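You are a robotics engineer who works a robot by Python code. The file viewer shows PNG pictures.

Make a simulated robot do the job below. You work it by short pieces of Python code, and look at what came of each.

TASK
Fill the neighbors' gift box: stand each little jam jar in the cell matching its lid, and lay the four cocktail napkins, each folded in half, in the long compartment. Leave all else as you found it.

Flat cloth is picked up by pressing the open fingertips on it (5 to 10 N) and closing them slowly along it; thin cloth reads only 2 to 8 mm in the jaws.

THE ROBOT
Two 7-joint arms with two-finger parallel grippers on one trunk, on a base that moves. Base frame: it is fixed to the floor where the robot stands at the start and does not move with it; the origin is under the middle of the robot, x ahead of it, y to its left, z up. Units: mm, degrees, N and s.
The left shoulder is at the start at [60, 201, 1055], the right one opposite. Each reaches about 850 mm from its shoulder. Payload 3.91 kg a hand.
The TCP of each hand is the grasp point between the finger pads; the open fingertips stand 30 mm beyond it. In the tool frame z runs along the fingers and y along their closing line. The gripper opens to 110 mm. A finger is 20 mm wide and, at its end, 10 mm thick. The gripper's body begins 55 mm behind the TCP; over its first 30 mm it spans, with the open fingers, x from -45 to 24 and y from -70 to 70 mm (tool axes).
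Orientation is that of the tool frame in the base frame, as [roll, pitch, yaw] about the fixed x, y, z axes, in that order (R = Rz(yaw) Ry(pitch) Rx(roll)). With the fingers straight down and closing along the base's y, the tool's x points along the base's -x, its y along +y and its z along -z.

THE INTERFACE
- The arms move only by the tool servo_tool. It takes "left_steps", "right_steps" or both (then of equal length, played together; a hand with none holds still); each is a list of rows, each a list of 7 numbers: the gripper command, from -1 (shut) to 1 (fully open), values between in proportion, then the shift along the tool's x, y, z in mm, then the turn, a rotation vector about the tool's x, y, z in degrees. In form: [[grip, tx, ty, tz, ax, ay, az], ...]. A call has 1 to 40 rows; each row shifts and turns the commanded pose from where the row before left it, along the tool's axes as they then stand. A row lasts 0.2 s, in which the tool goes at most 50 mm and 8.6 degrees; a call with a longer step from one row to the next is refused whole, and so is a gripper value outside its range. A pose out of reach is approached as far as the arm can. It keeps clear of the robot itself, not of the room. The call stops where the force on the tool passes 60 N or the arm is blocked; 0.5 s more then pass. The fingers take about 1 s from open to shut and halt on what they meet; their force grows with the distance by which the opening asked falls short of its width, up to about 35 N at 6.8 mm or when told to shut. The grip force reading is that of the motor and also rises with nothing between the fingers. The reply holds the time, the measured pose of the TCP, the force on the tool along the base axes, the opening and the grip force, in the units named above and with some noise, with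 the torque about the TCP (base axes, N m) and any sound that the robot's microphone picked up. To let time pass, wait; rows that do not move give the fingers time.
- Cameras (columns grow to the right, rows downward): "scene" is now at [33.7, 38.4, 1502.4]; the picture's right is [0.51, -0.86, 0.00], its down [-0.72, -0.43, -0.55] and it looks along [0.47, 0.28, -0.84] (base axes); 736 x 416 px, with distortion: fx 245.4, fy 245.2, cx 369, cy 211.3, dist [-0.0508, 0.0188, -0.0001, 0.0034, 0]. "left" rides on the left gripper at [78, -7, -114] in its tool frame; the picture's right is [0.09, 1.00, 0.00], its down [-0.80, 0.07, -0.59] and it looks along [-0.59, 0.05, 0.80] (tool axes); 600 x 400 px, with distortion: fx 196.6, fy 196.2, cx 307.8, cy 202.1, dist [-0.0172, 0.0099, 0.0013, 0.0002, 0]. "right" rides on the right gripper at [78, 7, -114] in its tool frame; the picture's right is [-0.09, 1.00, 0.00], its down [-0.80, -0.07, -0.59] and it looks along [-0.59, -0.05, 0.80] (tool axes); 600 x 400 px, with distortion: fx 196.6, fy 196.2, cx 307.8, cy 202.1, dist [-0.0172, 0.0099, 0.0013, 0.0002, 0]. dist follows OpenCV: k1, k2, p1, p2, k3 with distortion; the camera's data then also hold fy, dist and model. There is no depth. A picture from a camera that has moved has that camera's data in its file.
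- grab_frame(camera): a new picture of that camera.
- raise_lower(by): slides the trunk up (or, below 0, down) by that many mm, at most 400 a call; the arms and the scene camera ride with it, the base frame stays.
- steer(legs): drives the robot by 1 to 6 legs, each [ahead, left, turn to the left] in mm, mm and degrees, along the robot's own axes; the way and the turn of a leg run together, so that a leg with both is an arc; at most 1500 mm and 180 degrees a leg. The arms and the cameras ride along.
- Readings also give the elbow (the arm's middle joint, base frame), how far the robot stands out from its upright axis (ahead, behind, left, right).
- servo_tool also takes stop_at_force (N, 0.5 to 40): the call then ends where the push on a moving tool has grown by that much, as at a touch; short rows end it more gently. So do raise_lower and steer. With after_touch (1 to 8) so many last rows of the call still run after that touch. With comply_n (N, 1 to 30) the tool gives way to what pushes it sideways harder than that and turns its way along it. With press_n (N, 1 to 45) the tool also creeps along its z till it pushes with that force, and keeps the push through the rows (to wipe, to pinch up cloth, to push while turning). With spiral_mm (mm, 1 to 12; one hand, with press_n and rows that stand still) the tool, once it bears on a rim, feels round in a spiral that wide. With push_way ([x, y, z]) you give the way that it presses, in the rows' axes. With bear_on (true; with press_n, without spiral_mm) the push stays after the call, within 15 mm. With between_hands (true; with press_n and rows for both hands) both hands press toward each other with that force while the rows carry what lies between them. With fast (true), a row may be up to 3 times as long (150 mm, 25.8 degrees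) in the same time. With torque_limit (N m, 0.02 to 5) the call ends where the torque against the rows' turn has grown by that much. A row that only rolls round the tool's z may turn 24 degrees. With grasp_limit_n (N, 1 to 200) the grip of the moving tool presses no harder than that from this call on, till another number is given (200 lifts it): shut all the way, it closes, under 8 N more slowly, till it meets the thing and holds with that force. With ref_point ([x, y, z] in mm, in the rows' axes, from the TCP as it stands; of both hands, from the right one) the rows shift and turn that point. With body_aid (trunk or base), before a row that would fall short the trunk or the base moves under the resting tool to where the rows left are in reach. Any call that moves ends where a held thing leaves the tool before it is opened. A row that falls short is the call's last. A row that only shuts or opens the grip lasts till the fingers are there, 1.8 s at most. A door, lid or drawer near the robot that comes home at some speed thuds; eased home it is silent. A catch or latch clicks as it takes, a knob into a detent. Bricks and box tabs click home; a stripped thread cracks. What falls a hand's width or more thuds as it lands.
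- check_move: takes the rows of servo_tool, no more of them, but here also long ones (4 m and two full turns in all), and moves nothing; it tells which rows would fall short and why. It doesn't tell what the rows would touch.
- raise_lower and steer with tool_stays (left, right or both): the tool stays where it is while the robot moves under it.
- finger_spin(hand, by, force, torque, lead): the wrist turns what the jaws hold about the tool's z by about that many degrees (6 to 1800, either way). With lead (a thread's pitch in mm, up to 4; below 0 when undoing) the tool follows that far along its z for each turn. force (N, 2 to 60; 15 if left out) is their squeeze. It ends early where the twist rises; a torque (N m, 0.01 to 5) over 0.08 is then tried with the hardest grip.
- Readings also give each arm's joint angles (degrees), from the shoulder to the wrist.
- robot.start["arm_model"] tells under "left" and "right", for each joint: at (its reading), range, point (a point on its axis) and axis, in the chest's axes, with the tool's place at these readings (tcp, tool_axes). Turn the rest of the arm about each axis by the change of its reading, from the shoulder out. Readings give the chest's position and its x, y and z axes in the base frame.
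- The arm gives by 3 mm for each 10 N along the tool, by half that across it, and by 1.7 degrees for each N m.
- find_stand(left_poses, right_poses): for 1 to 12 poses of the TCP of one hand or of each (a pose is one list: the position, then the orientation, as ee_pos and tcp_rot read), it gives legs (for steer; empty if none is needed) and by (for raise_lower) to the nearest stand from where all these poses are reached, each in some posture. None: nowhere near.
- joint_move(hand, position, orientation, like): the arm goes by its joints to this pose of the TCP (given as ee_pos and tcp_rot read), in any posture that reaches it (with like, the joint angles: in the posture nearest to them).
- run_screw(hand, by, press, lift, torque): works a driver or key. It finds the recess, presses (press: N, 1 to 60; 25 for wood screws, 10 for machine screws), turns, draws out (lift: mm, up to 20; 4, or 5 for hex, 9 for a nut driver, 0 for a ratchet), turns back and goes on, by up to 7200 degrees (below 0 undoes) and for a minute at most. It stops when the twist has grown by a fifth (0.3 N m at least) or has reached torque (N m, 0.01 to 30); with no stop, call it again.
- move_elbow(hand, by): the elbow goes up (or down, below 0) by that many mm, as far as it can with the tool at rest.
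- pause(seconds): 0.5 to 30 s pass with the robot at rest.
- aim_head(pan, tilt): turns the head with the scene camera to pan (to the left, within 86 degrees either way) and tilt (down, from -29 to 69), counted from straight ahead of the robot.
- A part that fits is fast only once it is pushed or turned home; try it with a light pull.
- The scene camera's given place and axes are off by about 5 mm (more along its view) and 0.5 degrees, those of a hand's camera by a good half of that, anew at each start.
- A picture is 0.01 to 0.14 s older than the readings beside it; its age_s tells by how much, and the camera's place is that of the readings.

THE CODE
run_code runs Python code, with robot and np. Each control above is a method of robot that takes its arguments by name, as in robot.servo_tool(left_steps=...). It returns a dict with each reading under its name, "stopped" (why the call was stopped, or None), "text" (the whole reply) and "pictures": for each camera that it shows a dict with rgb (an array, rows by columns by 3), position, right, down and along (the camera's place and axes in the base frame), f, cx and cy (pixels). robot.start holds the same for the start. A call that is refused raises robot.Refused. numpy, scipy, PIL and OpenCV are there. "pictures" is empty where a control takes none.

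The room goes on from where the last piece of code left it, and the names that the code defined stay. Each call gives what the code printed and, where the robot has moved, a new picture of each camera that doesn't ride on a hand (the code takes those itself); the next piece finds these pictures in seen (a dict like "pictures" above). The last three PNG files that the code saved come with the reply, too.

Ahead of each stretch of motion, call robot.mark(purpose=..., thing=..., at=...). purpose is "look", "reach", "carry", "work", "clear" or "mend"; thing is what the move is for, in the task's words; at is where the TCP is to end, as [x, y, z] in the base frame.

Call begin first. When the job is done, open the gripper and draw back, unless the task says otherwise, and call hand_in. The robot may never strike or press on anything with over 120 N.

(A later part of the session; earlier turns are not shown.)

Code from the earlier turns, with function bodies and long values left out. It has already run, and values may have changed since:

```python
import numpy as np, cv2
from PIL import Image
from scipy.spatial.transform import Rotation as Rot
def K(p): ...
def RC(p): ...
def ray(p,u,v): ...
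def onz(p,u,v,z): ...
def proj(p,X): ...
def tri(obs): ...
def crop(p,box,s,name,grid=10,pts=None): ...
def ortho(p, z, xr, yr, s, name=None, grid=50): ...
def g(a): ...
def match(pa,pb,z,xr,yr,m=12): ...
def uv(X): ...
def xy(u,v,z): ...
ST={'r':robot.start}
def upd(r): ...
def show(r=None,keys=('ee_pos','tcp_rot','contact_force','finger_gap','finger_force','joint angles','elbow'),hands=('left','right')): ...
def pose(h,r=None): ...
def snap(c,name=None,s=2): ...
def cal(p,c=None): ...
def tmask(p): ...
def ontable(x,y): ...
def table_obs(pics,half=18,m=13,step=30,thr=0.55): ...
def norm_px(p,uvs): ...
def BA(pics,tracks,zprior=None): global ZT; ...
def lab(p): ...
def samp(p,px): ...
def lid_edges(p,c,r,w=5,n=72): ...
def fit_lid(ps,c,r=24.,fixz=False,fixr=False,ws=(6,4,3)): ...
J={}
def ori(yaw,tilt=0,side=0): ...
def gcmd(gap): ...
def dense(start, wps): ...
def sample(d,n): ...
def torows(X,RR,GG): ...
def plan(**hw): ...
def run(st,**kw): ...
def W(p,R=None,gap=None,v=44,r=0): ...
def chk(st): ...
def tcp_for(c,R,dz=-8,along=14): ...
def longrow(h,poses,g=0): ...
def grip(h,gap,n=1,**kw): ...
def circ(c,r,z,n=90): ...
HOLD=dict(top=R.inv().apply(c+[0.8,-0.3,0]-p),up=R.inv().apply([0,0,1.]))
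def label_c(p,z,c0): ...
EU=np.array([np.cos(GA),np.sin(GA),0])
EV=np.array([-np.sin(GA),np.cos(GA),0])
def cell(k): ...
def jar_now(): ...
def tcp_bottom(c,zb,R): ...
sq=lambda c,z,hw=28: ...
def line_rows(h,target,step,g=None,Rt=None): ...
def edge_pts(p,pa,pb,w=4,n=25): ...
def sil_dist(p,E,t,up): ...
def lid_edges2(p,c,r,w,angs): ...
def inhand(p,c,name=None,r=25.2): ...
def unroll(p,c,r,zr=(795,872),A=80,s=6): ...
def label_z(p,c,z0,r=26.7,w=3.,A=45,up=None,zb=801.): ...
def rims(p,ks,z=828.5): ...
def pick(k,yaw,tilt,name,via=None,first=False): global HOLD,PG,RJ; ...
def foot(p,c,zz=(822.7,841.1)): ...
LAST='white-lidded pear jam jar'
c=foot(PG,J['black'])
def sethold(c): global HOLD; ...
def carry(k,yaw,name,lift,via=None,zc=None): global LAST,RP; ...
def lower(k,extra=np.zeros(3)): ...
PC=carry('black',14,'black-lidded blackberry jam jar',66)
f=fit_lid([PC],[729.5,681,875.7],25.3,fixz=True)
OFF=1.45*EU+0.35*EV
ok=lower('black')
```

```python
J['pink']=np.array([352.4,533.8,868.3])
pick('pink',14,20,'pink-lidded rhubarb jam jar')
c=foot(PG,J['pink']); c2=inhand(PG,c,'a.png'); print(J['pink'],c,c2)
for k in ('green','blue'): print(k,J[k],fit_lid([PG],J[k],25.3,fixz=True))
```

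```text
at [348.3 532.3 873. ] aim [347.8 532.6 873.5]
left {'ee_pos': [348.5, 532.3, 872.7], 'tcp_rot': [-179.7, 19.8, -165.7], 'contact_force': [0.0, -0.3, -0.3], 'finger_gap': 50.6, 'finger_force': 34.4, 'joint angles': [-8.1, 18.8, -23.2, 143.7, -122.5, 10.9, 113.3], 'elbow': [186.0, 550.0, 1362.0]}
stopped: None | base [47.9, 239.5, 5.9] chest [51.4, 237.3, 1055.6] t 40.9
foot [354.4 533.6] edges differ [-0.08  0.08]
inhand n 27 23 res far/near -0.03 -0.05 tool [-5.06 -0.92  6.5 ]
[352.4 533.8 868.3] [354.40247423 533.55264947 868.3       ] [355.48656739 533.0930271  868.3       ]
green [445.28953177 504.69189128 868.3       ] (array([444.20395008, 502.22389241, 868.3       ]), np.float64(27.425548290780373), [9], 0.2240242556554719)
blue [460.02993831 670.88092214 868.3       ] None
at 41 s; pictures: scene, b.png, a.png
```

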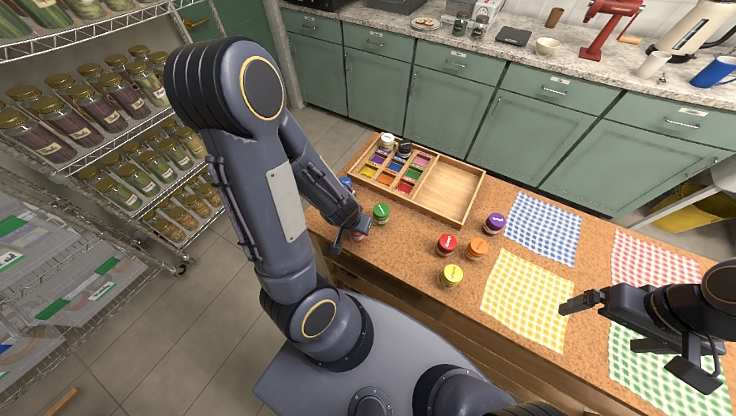

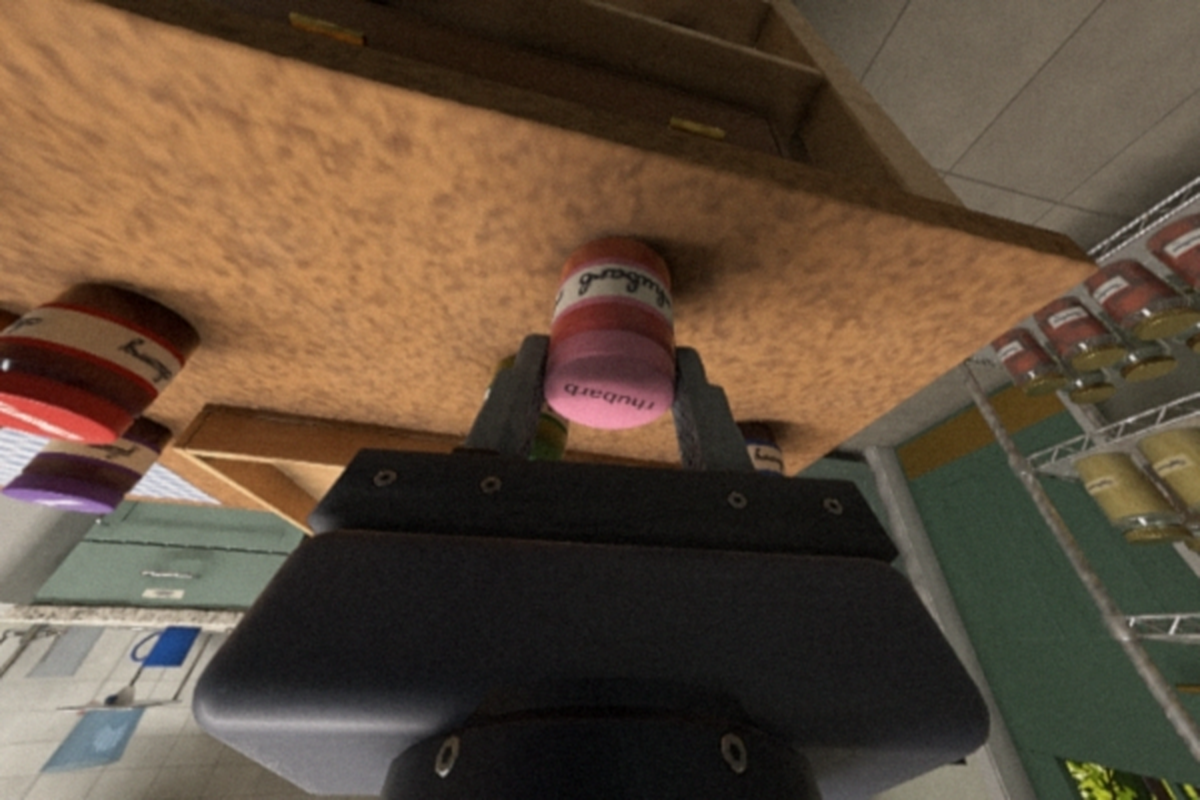

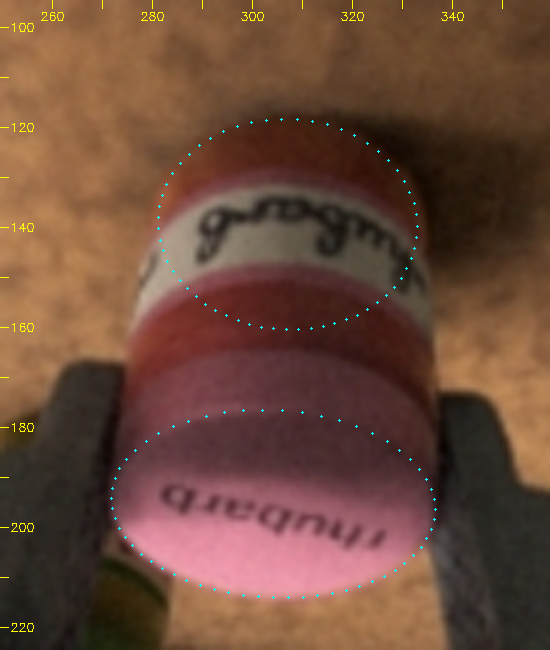

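```python
sethold(c)
PC=carry('pink',9,'pink-lidded rhubarb jam jar',98,via=[W([560,533,966],r=60)],zc=66); show(hands=['left'])
```

```text
foot [747.1 532.1 837.8] err u,v -0.14 -1.05 F [-0.3, -0.5, -2.3]
{'pink': [-28.5, 26.0, -29.3, 27.9]}
left {'ee_pos': [740.7, 531.3, 909.5], 'tcp_rot': [-179.7, 20.1, -171.0], 'contact_force': [-0.3, -0.5, -2.3], 'finger_gap': 50.6, 'finger_force': 34.7, 'joint angles': [-4.4, 61.0, -10.5, 51.0, -14.4, 48.4, 8.0], 'elbow': [379.0, 509.0, 1218.0]}
stopped: None | base [47.9, 239.5, 5.9] chest [52.5, 237.2, 1056.0] t 44.7
at 45 s; pictures: scene, a.png
```

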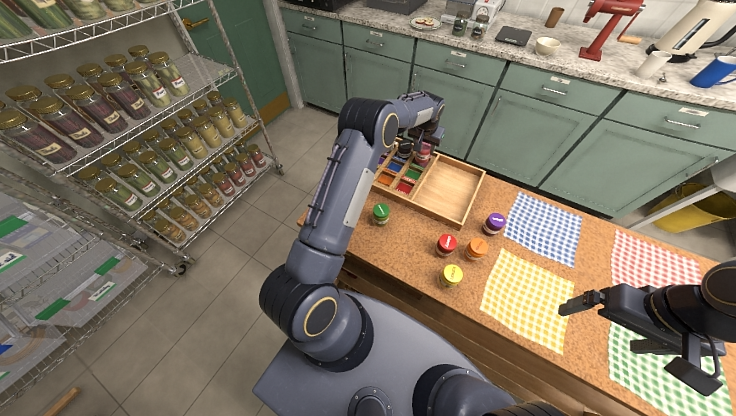

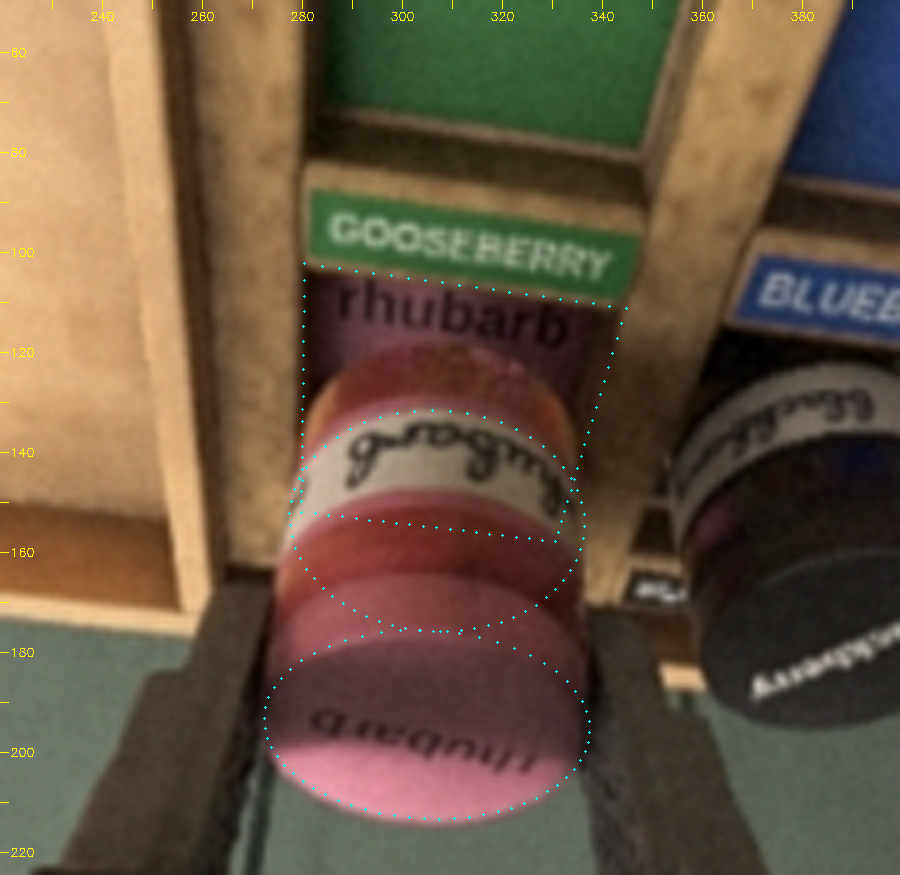

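```python
ok=lower('pink',0.3*EU-0.5*EV)
if ok:
    pick('purple',-20,14,'purple-lidded plum jam jar')
    c=foot(PG,J['purple']); c2=inhand(PG,c,'a.png'); print(J['purple'],c,c2)
```

```text
STOPPED stopped in row 9 (left hand): the force on the tool changed by as much as was asked; the commanded pose now lies on the row's line, as far along as the tool got
foot [747.4 533.  808.6] err u,v 0.29 -0.17 F [0.4, -0.1, 0.1] M [0.0, 0.0, 0.02]
at [625.7 198.8 873.8] aim [627.5 199.3 873.9]
left {'ee_pos': [625.6, 199.0, 874.0], 'tcp_rot': [179.9, 13.6, 159.8], 'contact_force': [-0.8, -0.2, -0.2], 'finger_gap': 51.0, 'finger_force': 34.5, 'joint angles': [-33.1, 66.1, -5.8, 67.8, -18.7, 44.1, 15.8], 'elbow': [358.0, 360.1, 1243.0]}
stopped: None | base [47.9, 239.5, 5.9] chest [52.1, 236.3, 1056.0] t 53.5
foot [630.6 196.9] edges differ [-0.17  0.17]
inhand n 27 22 res far/near -0.15 -0.16 tool [-3.64 -0.58  6.74]
[630.67259862 198.09390151 868.3       ] [630.55356265 196.88772152 868.3       ] [630.20963505 196.69552158 868.3       ]
at 54 s; pictures: scene, b.png, a.png
```

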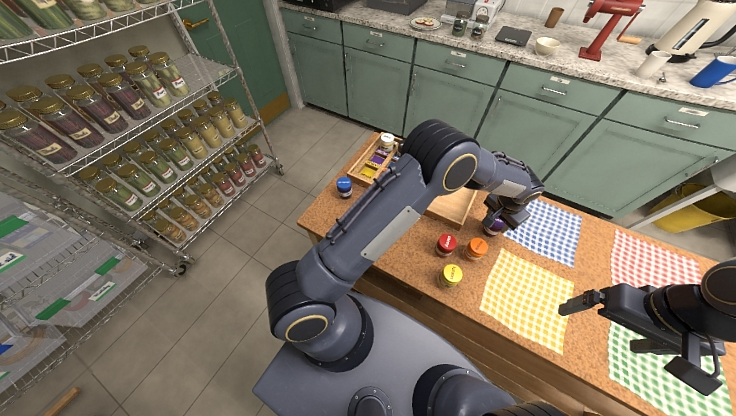

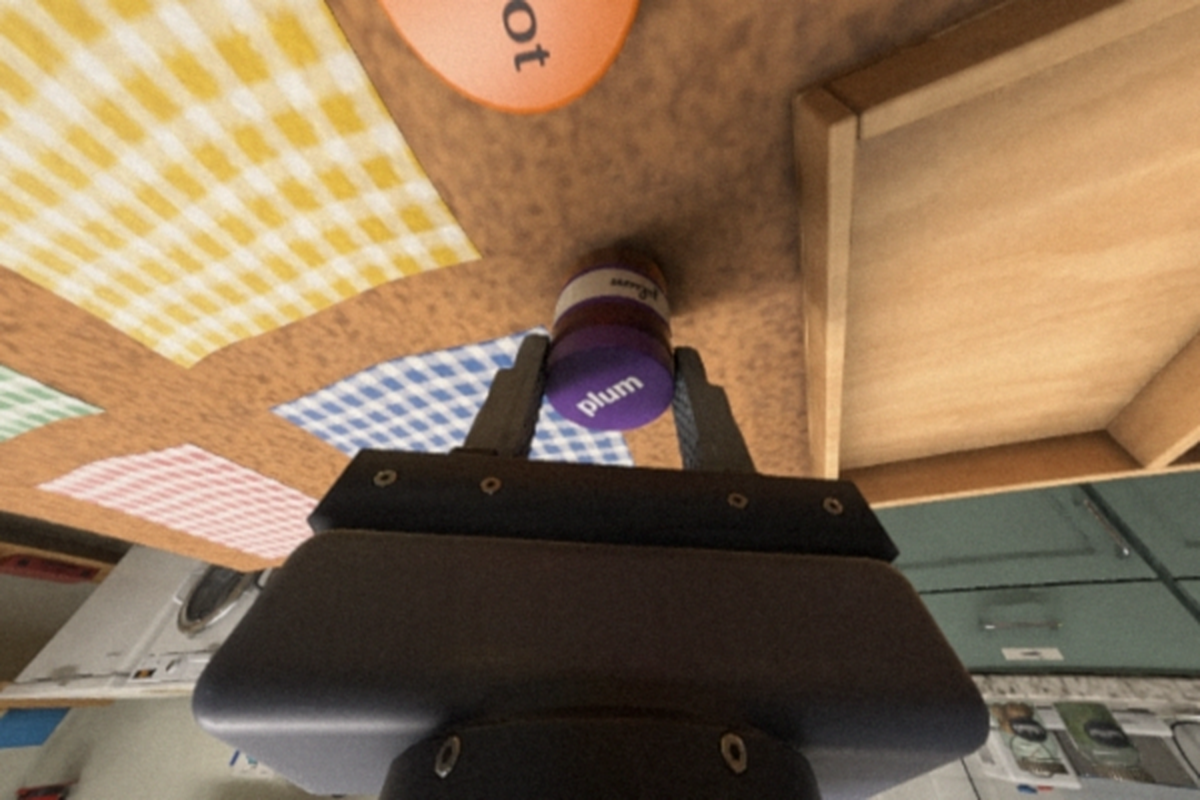

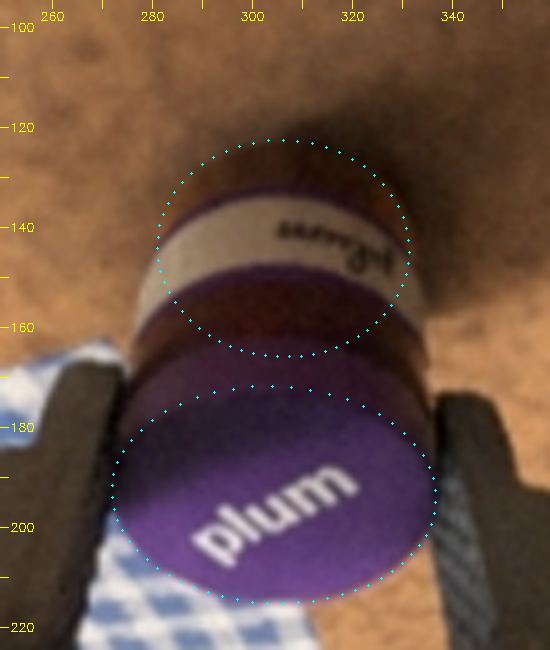

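```python
sethold(c)
PC=carry('purple',18,'purple-lidded plum jam jar',66)
```

```text
foot [657.4 672.5 836.9] err u,v 1.62 0.12 F [0.1, -0.2, -2.3]
{'purple': [-29.0, 28.2, -28.2, 29.8]}
at 58 s; pictures: scene, a.png
```

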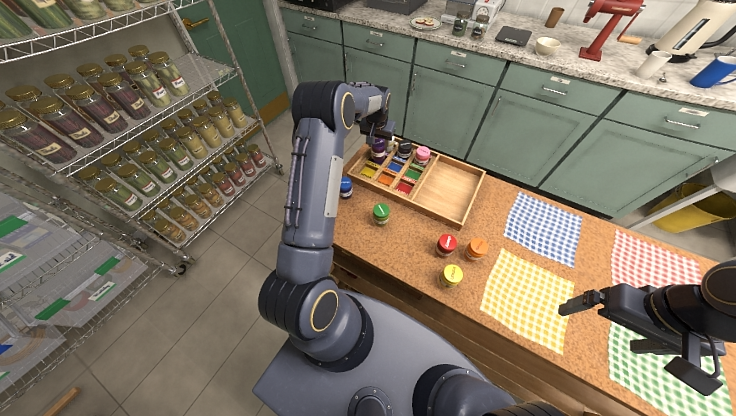

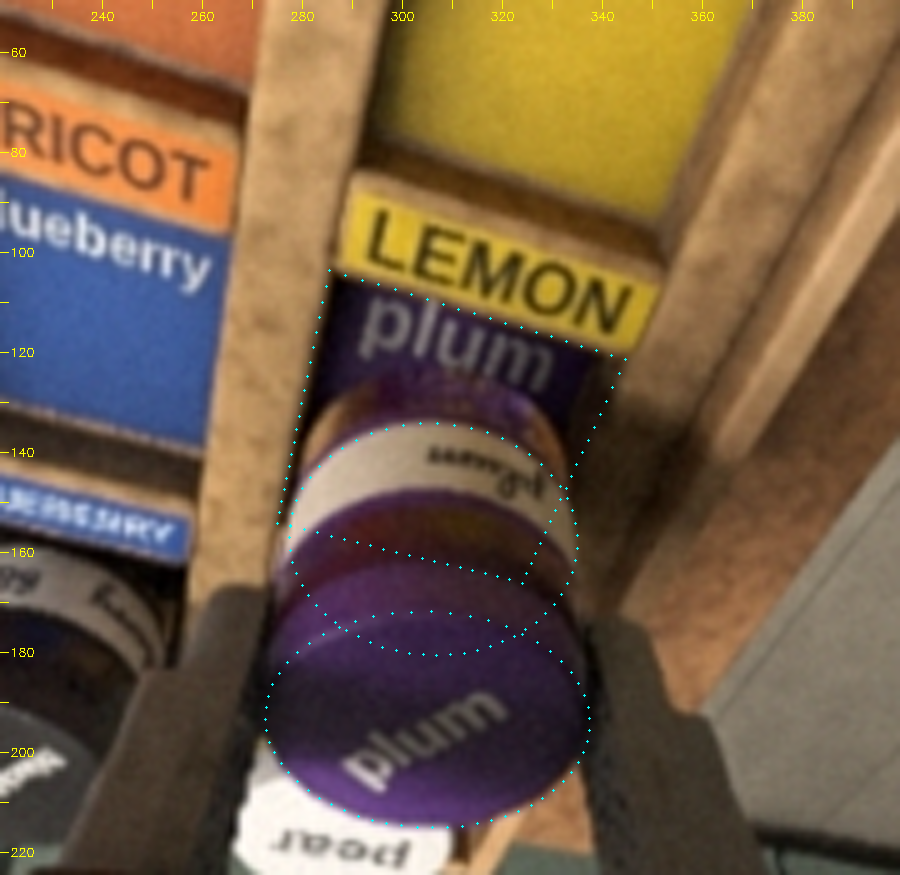

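```python
ok=lower('purple',0.1*EU+0.4*EV)
if ok:
    J['blue']=np.array([459.6,671.2,868.3])
    pick('blue',24,12,'blue-lidded blueberry jam jar')
    c=foot(PG,J['blue']); c2=inhand(PG,c,'a.png'); print(J['blue'],c,c2)
```

```text
STOPPED stopped in row 9 (left hand): the force on the tool changed by as much as was asked; the commanded pose now lies on the row's line, as far along as the tool got
foot [654.9 672.6 809.1] err u,v -0.87 0.43 F [-0.4, 0.2, -0.1] M [0.12, -0.03, 0.03]
at [456.2 671.4 873.3] aim [456.9 670.  874. ]
left {'ee_pos': [456.4, 671.3, 873.3], 'tcp_rot': [-180.0, 12.0, -156.1], 'contact_force': [-0.4, 0.3, -0.3], 'finger_gap': 50.8, 'finger_force': 35.3, 'joint angles': [8.8, 29.7, -20.1, 106.6, -14.9, 25.1, 3.5], 'elbow': [241.0, 585.0, 1323.0]}
stopped: None | base [47.9, 239.5, 5.9] chest [51.6, 237.6, 1056.0] t 65.2
foot [459.7 672.4] edges differ [-0.22  0.22]
inhand n 27 22 res far/near 0.03 0.43 tool [-2.39 -0.98  5.62]
[459.6 671.2 868.3] [459.65185129 672.44755118 868.3       ] [460.00032204 671.82086529 868.3       ]
at 65 s; pictures: scene, b.png, a.png
```

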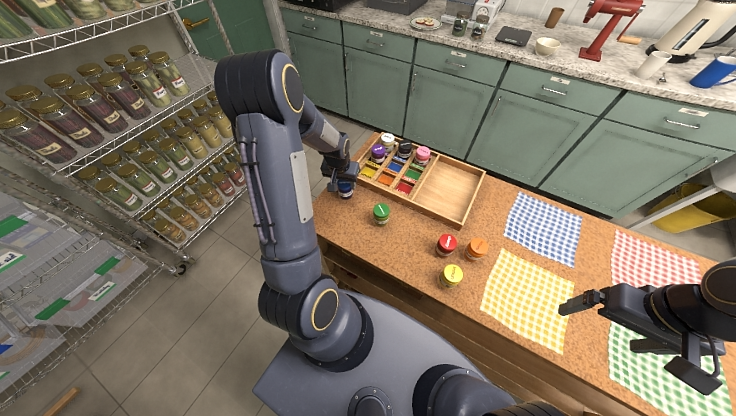

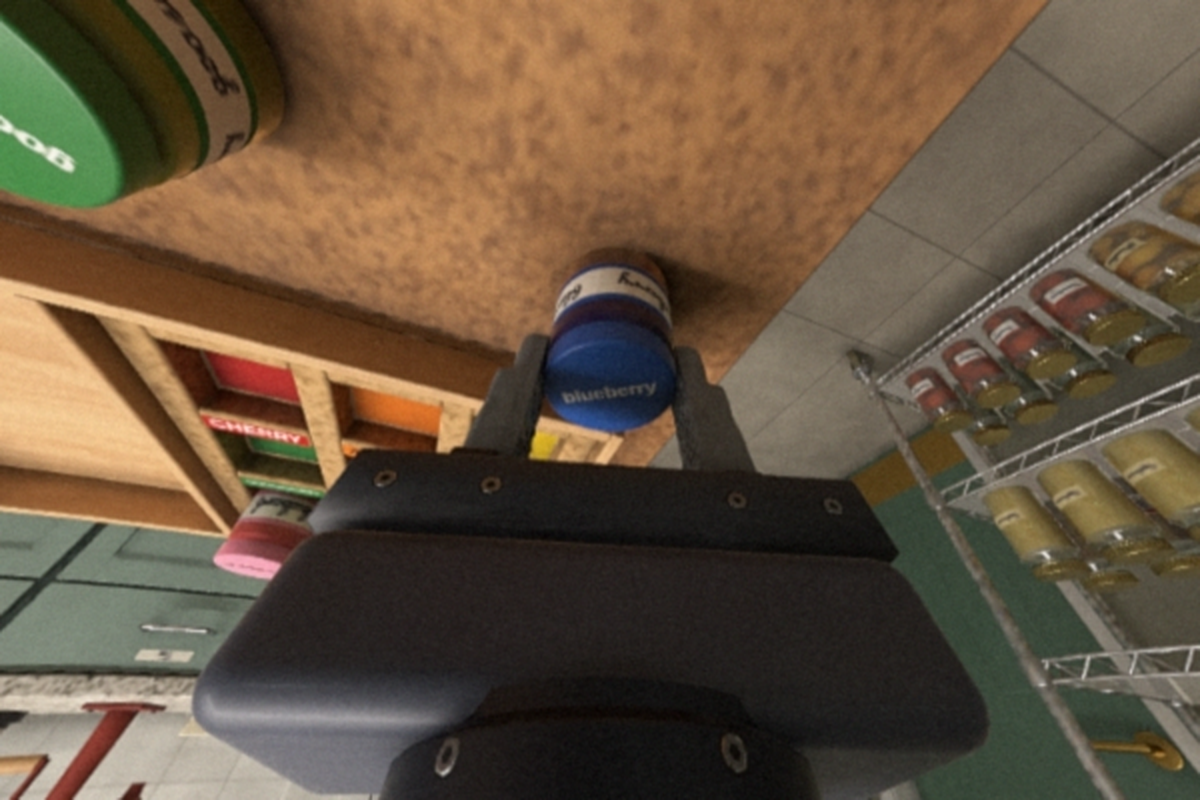

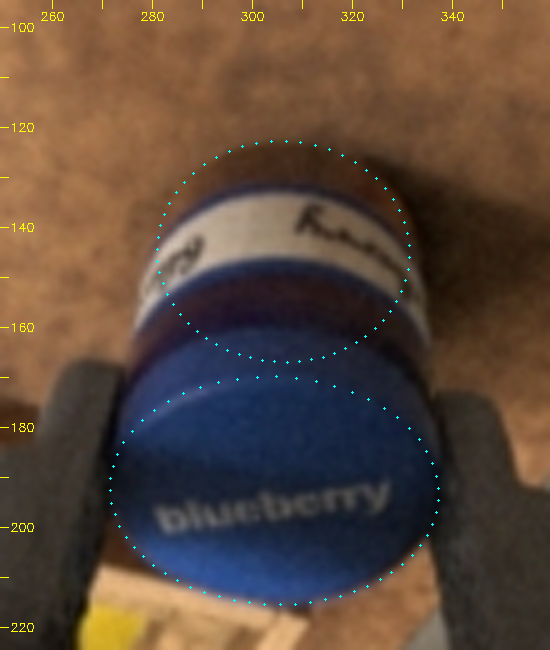

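```python
def lower(k,extra=np.zeros(3)):
    p,R=pose('left'); t,b=jar_now(); d=(cell(k)+OFF+extra-b)*0.75; d[2]=0; z0=b[2]
    X=np.array([p,p+d+[0,0,-3]]+[p+d+[0,0,z-z0] for z in (830,826,821,816,812,809,806,803)])
    run({'left_steps':torows(X,Rot.concatenate([R]*len(X)),np.full(len(X),-1.))},stop_at_force=5)
    t,b=jar_now(); e=b-cell(k)-OFF; print('foot',b.round(1),'err u,v',round(e@EU,2),round(e@EV,2),'F',ST['r']['left_contact_force'],'M',ST['r']['left_moment']); return b[2]<811
def place(k,yaw,name,lift,**kw):
    global PC
    PC=carry(k,yaw,name,lift,**kw)
    if PC is None or ST['r']['stopped']: return False
    e=rims(PC,[k])[k]; dv=np.clip((e[2]+e[3])/2,-.8,.8) if not np.isnan(e[2]+e[3]) else 0; du=np.clip(e[0]+28.8,-.8,.8) if not np.isnan(e[0]) else 0
    return lower(k,(du-.2)*EU+(dv*.7-.1)*EV)
sethold(c)
if place('blue',12,'blue-lidded blueberry jam jar',66):
    pick('green',9,10,'green-lidded gooseberry jam jar')
    c=foot(PG,J['green']); c2=inhand(PG,c,'c.png'); print(J['green'],c,c2)
```

```text
foot [664.8 598.2 837.4] err u,v 0.29 -0.21 F [0.2, 0.2, -1.9]
{'blue': [-28.3, 26.9, -28.6, 29.0]}
STOPPED stopped in row 9 (left hand): the force on the tool changed by as much as was asked; the commanded pose now lies on the row's line, as far along as the tool got
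foot [665.  597.8 809. ] err u,v 0.42 -0.6 F [-0.4, 0.9, -0.2] M [0.01, -0.04, 0.01]
at [441.7 505.1 872.7] aim [442.9 504.3 874.1]
left {'ee_pos': [441.6, 505.0, 873.1], 'tcp_rot': [-179.8, 10.1, -171.1], 'contact_force': [0.5, 0.6, 1.6], 'finger_gap': 50.8, 'finger_force': 35.2, 'joint angles': [-15.4, 30.6, -21.9, 121.0, -25.2, 20.5, 21.5], 'elbow': [248.0, 517.0, 1345.0]}
stopped: None | base [47.9, 239.6, 5.9] chest [51.6, 237.2, 1056.0] t 75.2
foot [446.1 505.4] edges differ [-0.11  0.11]
inhand n 27 22 res far/near -0.01 0.48 tool [-3.91 -0.72  5.57]
[445.28953177 504.69189128 868.3       ] [446.08192365 505.42716984 868.3       ] [446.48022141 505.01622147 868.3       ]
at 75 s; pictures: scene, a.png, b.png, c.png
```

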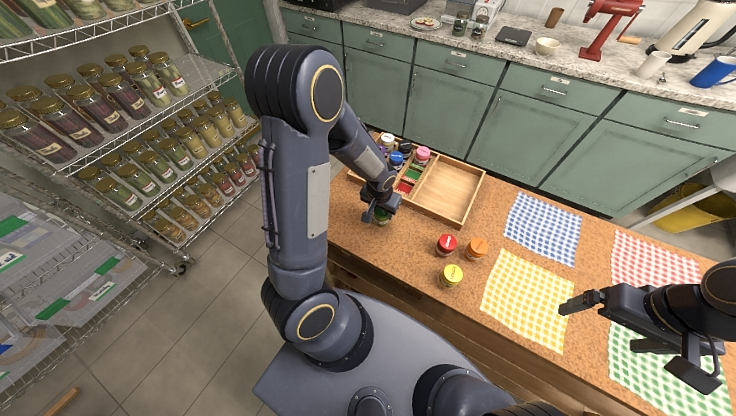

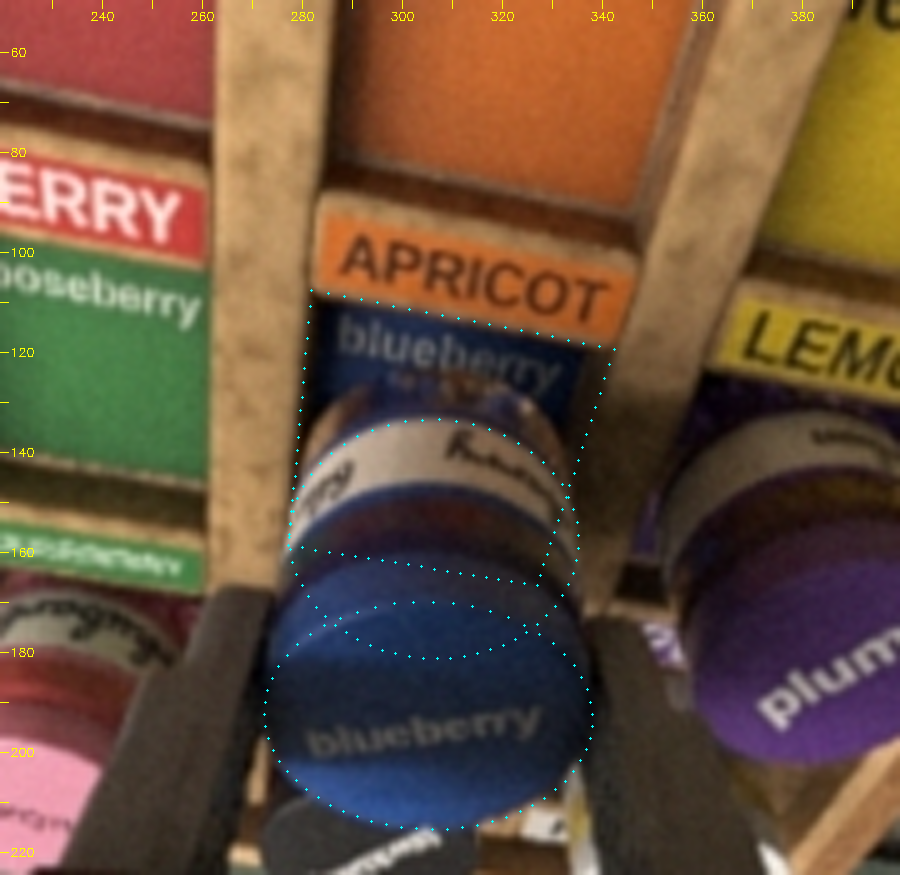

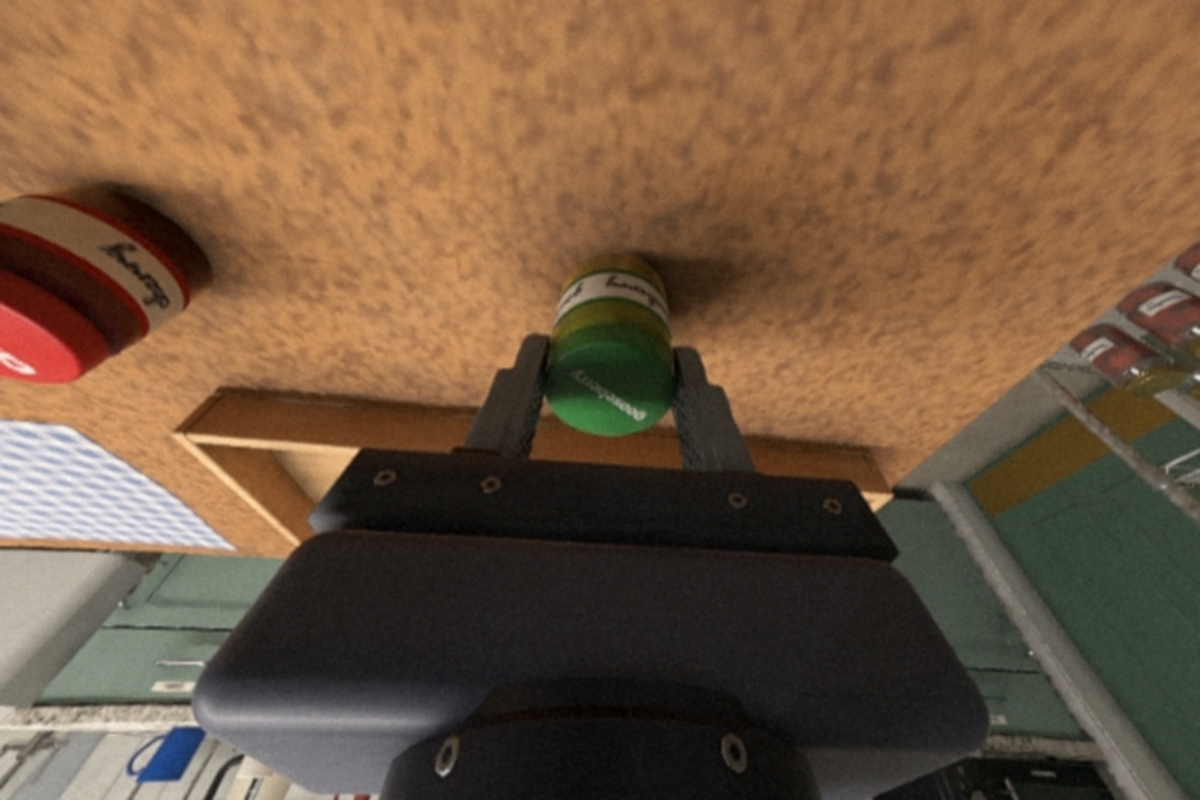

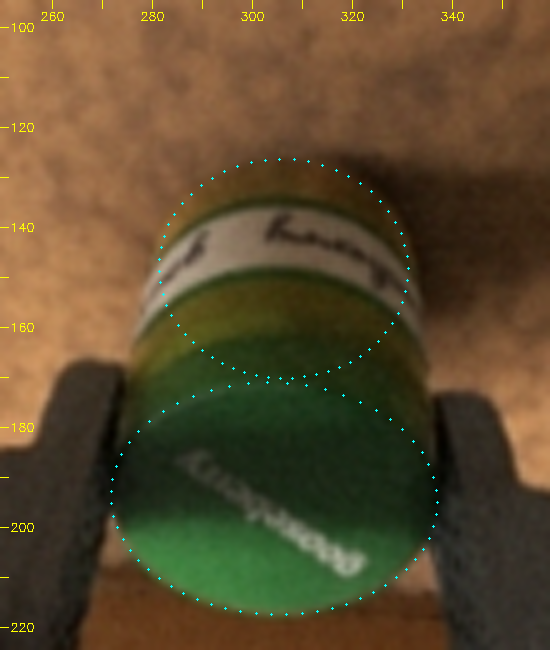

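```python
sethold(c)
if place('green',8,'green-lidded gooseberry jam jar',66):
    pick('yellow',-18,8,'yellow-lidded lemon jam jar')
    c=foot(PG,J['yellow']); c2=inhand(PG,c,'c.png'); print(J['yellow'],c,c2)
```

```text
foot [673.5 523.4 837.3] err u,v 0.24 -1.07 F [0.1, 0.0, -2.0]
{'green': [-28.5, 28.8, -29.7, 28.0]}
STOPPED stopped in row 9 (left hand): the force on the tool changed by as much as was asked; the commanded pose now lies on the row's line, as far along as the tool got
foot [673.5 523.9 808.9] err u,v 0.3 -0.57 F [0.3, -0.1, -0.4] M [-0.04, -0.04, 0.01]
at [393.9 232.  871.5] aim [392.9 232.1 874.2]
left {'ee_pos': [393.7, 232.0, 871.9], 'tcp_rot': [179.7, 7.8, 162.1], 'contact_force': [0.2, 0.9, 1.9], 'finger_gap': 50.6, 'finger_force': 35.0, 'joint angles': [-50.0, 46.3, -10.5, 116.3, -23.5, 25.8, 39.1], 'elbow': [255.0, 365.0, 1340.0]}
stopped: None | base [47.9, 239.5, 5.9] chest [51.6, 236.5, 1056.1] t 86.4
foot [394.9 231.3] edges differ [-0.01 -0.01]
inhand n 27 22 res far/near 0.0 0.19 tool [-1.06 -0.28  3.78]
[394.7720261 231.5407065 868.3      ] [394.85507953 231.34166171 868.3       ] [395.10561928 231.27555658 868.3       ]
at 86 s; pictures: scene, a.png, b.png, c.png
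```

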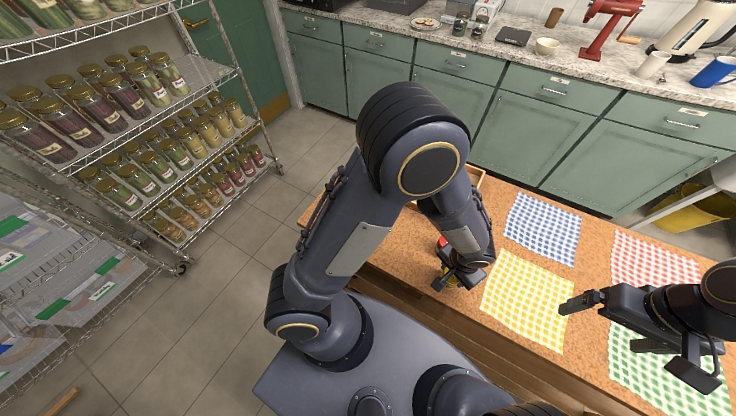

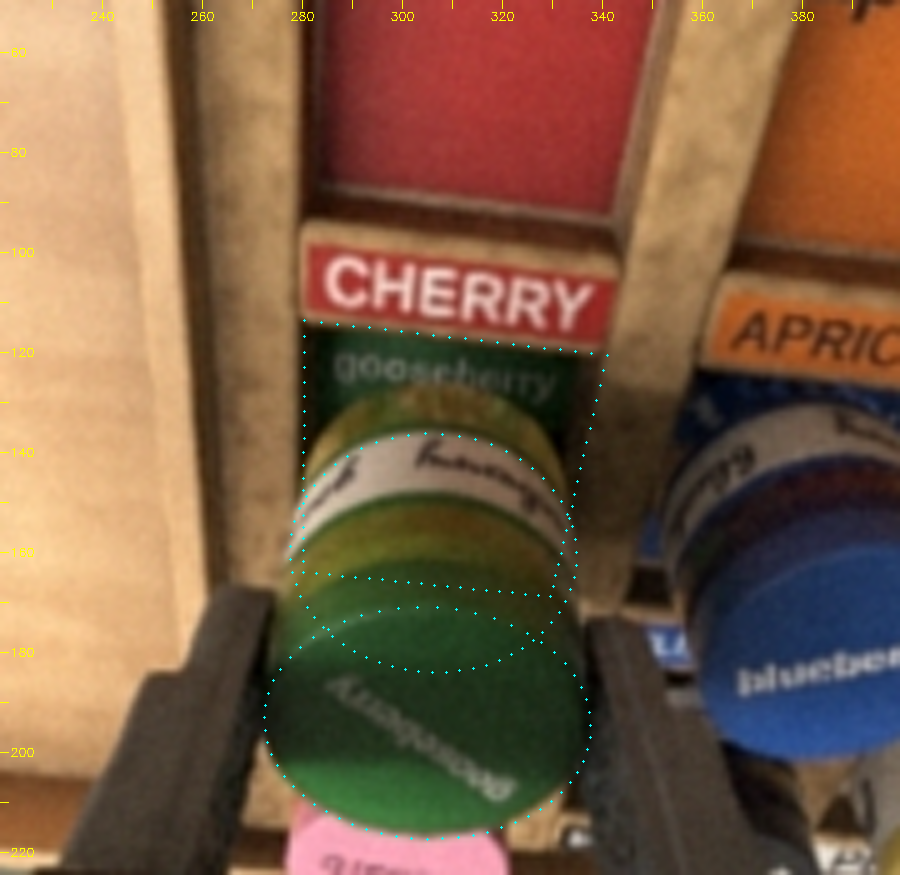

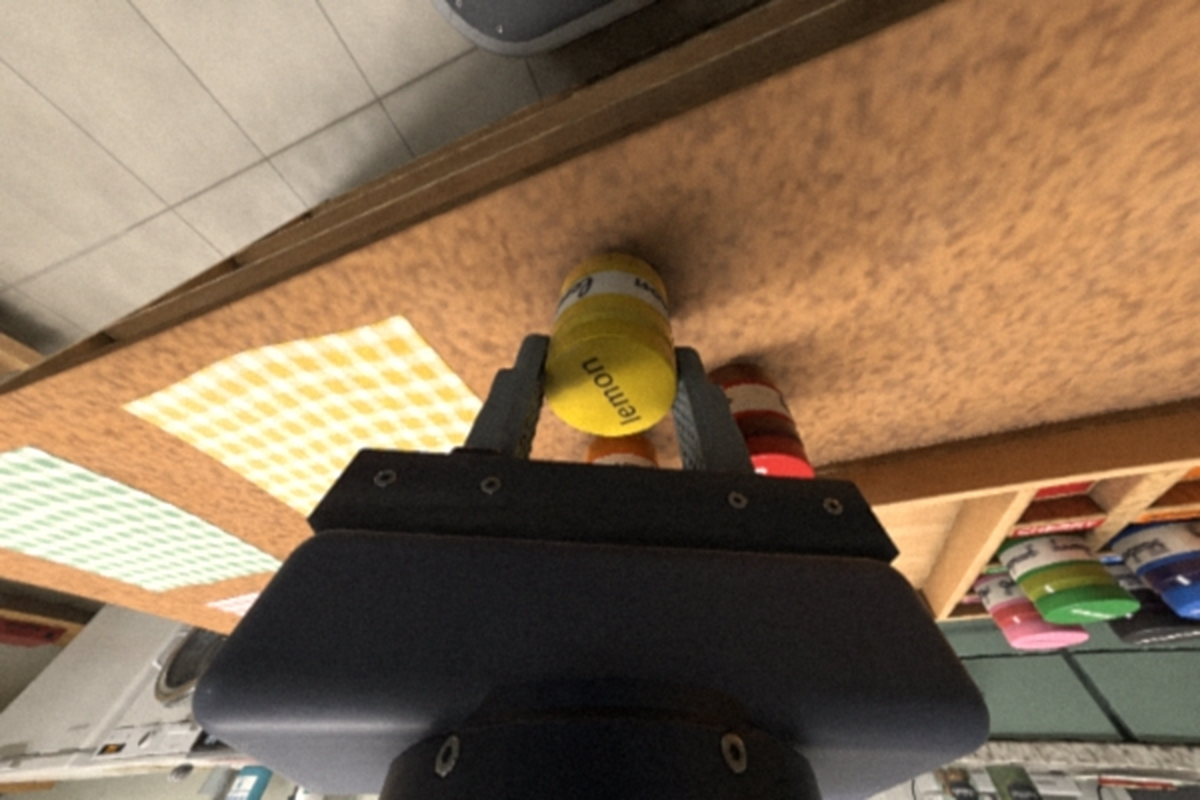

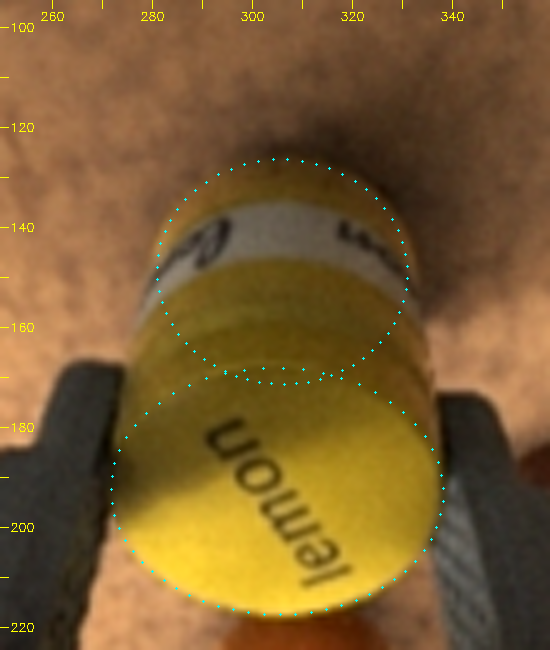

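```python
sethold(c)
if place('yellow',18,'yellow-lidded lemon jam jar',92,zc=68):
    pick('orange',-20,8,'orange-lidded apricot jam jar')
    c=foot(PG,J['orange']); c2=inhand(PG,c,'c.png'); print(J['orange'],c,c2)
```

```text
foot [582.7 663.1 837.3] err u,v 0.7 -0.54 F [-0.2, 0.0, -2.1]
{'yellow': [-29.3, 26.6, -27.8, 29.2]}
STOPPED stopped in row 9 (left hand): the force on the tool changed by as much as was asked; the commanded pose now lies on the row's line, as far along as the tool got
foot [581.2 663.7 809. ] err u,v -0.72 0.24 F [-0.3, 0.4, -0.2] M [-0.01, -0.01, 0.0]
at [513.2 208.7 873.5] aim [511.6 209.  874.2]
left {'ee_pos': [513.7, 208.8, 873.6], 'tcp_rot': [-179.9, 7.7, 160.1], 'contact_force': [0.0, 0.2, 2.1], 'finger_gap': 50.6, 'finger_force': 34.4, 'joint angles': [-39.8, 56.1, -7.6, 90.8, -18.1, 38.6, 23.0], 'elbow': [314.0, 363.0, 1295.0]}
stopped: None | base [47.9, 239.5, 5.9] chest [51.8, 236.4, 1056.0] t 99.8
foot [513.7 208.5] edges differ [-0.07  0.07]
inhand n 25 22 res far/near -0.16 -0.3 tool [ 0.68 -0.49  5.26]
[513.4495751  208.32211924 868.3       ] [513.74537717 208.46938502 868.3       ] [513.55730078 208.32227024 868.3       ]
at 100 s; pictures: scene, a.png, b.png, c.png
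```

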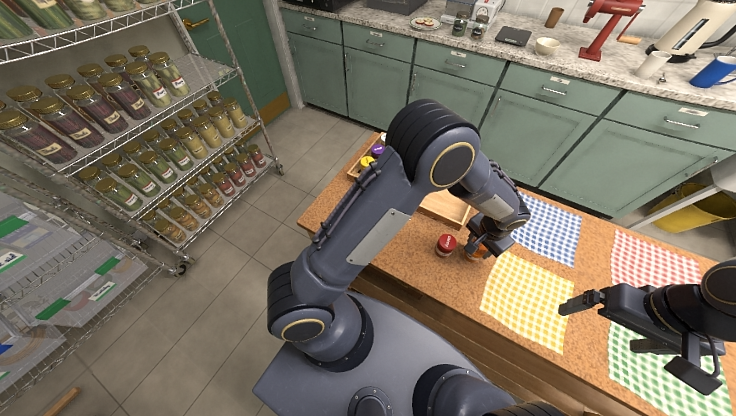

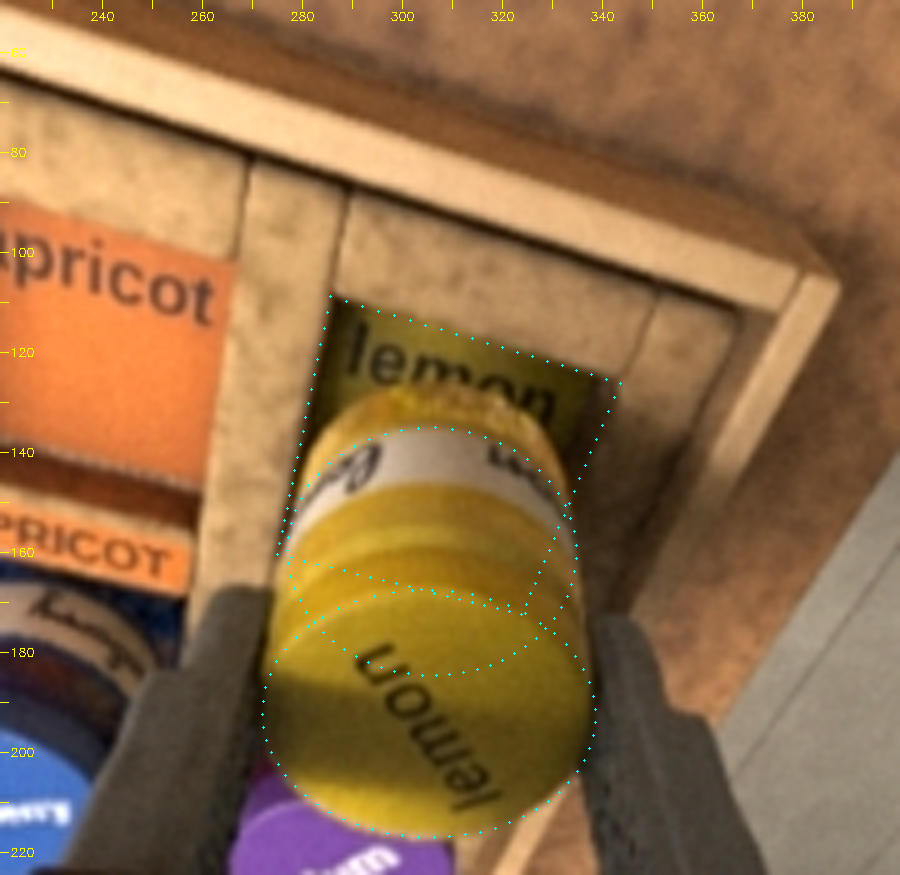

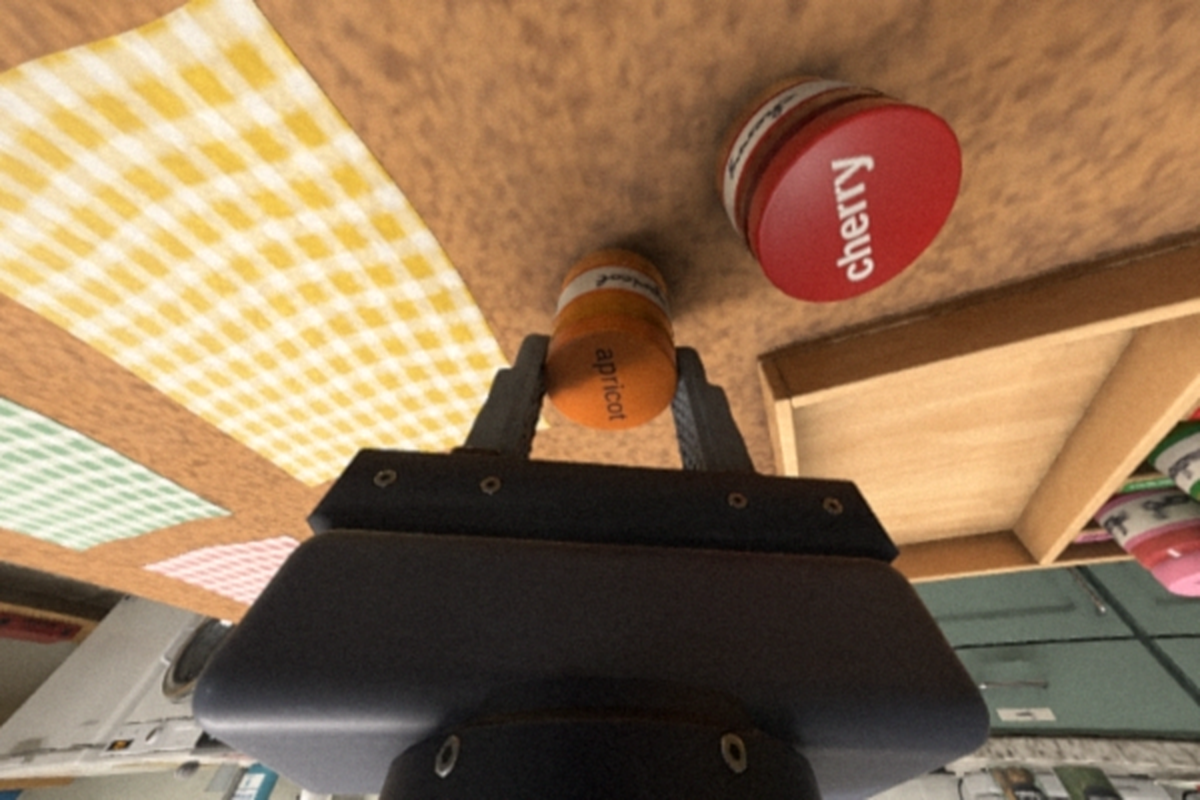

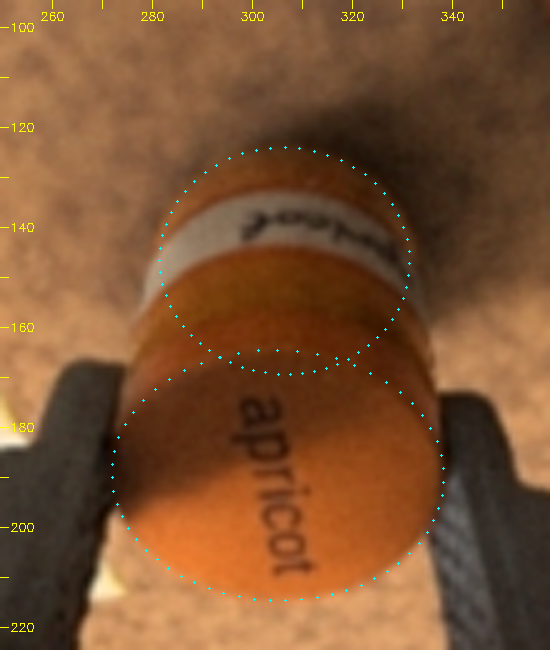

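```python
sethold(c)
if place('orange',12,'orange-lidded apricot jam jar',92,zc=68):
    pick('red',-14,8,'red-lidded cherry jam jar')
    c=foot(PG,J['red']); c2=inhand(PG,c,'c.png'); print(J['red'],c,c2)
```

```text
foot [590.  590.  836.6] err u,v -0.6 0.46 F [0.1, -0.2, -1.9]
{'orange': [-29.1, 26.8, -28.8, 29.3]}
STOPPED stopped in row 9 (left hand): the force on the tool changed by as much as was asked; the commanded pose now lies on the row's line, as far along as the tool got
foot [589.5 588.8 809. ] err u,v -1.22 -0.7 F [0.1, -0.4, -0.2] M [-0.04, 0.0, 0.01]
at [469.3 285.8 872. ] aim [469.3 286.8 874.2]
left {'ee_pos': [469.5, 286.0, 872.3], 'tcp_rot': [179.7, 7.9, 166.0], 'contact_force': [-0.4, -0.3, -0.3], 'finger_gap': 51.0, 'finger_force': 35.0, 'joint angles': [-38.2, 46.7, -12.2, 108.0, -21.0, 29.5, 26.9], 'elbow': [288.0, 401.0, 1326.0]}
stopped: None | base [47.9, 239.5, 5.9] chest [51.8, 236.5, 1056.0] t 111.6
foot [471.3 285.3] edges differ [-0.17  0.17]
inhand n 27 20 res far/near -0.05 -0.17 tool [-1.1  -0.19  4.19]
[471.17104725 286.37003066 868.3       ] [471.25604259 285.29895703 868.3       ] [471.07552054 285.43563105 868.3       ]
at 112 s; pictures: scene, a.png, b.png, c.png
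```

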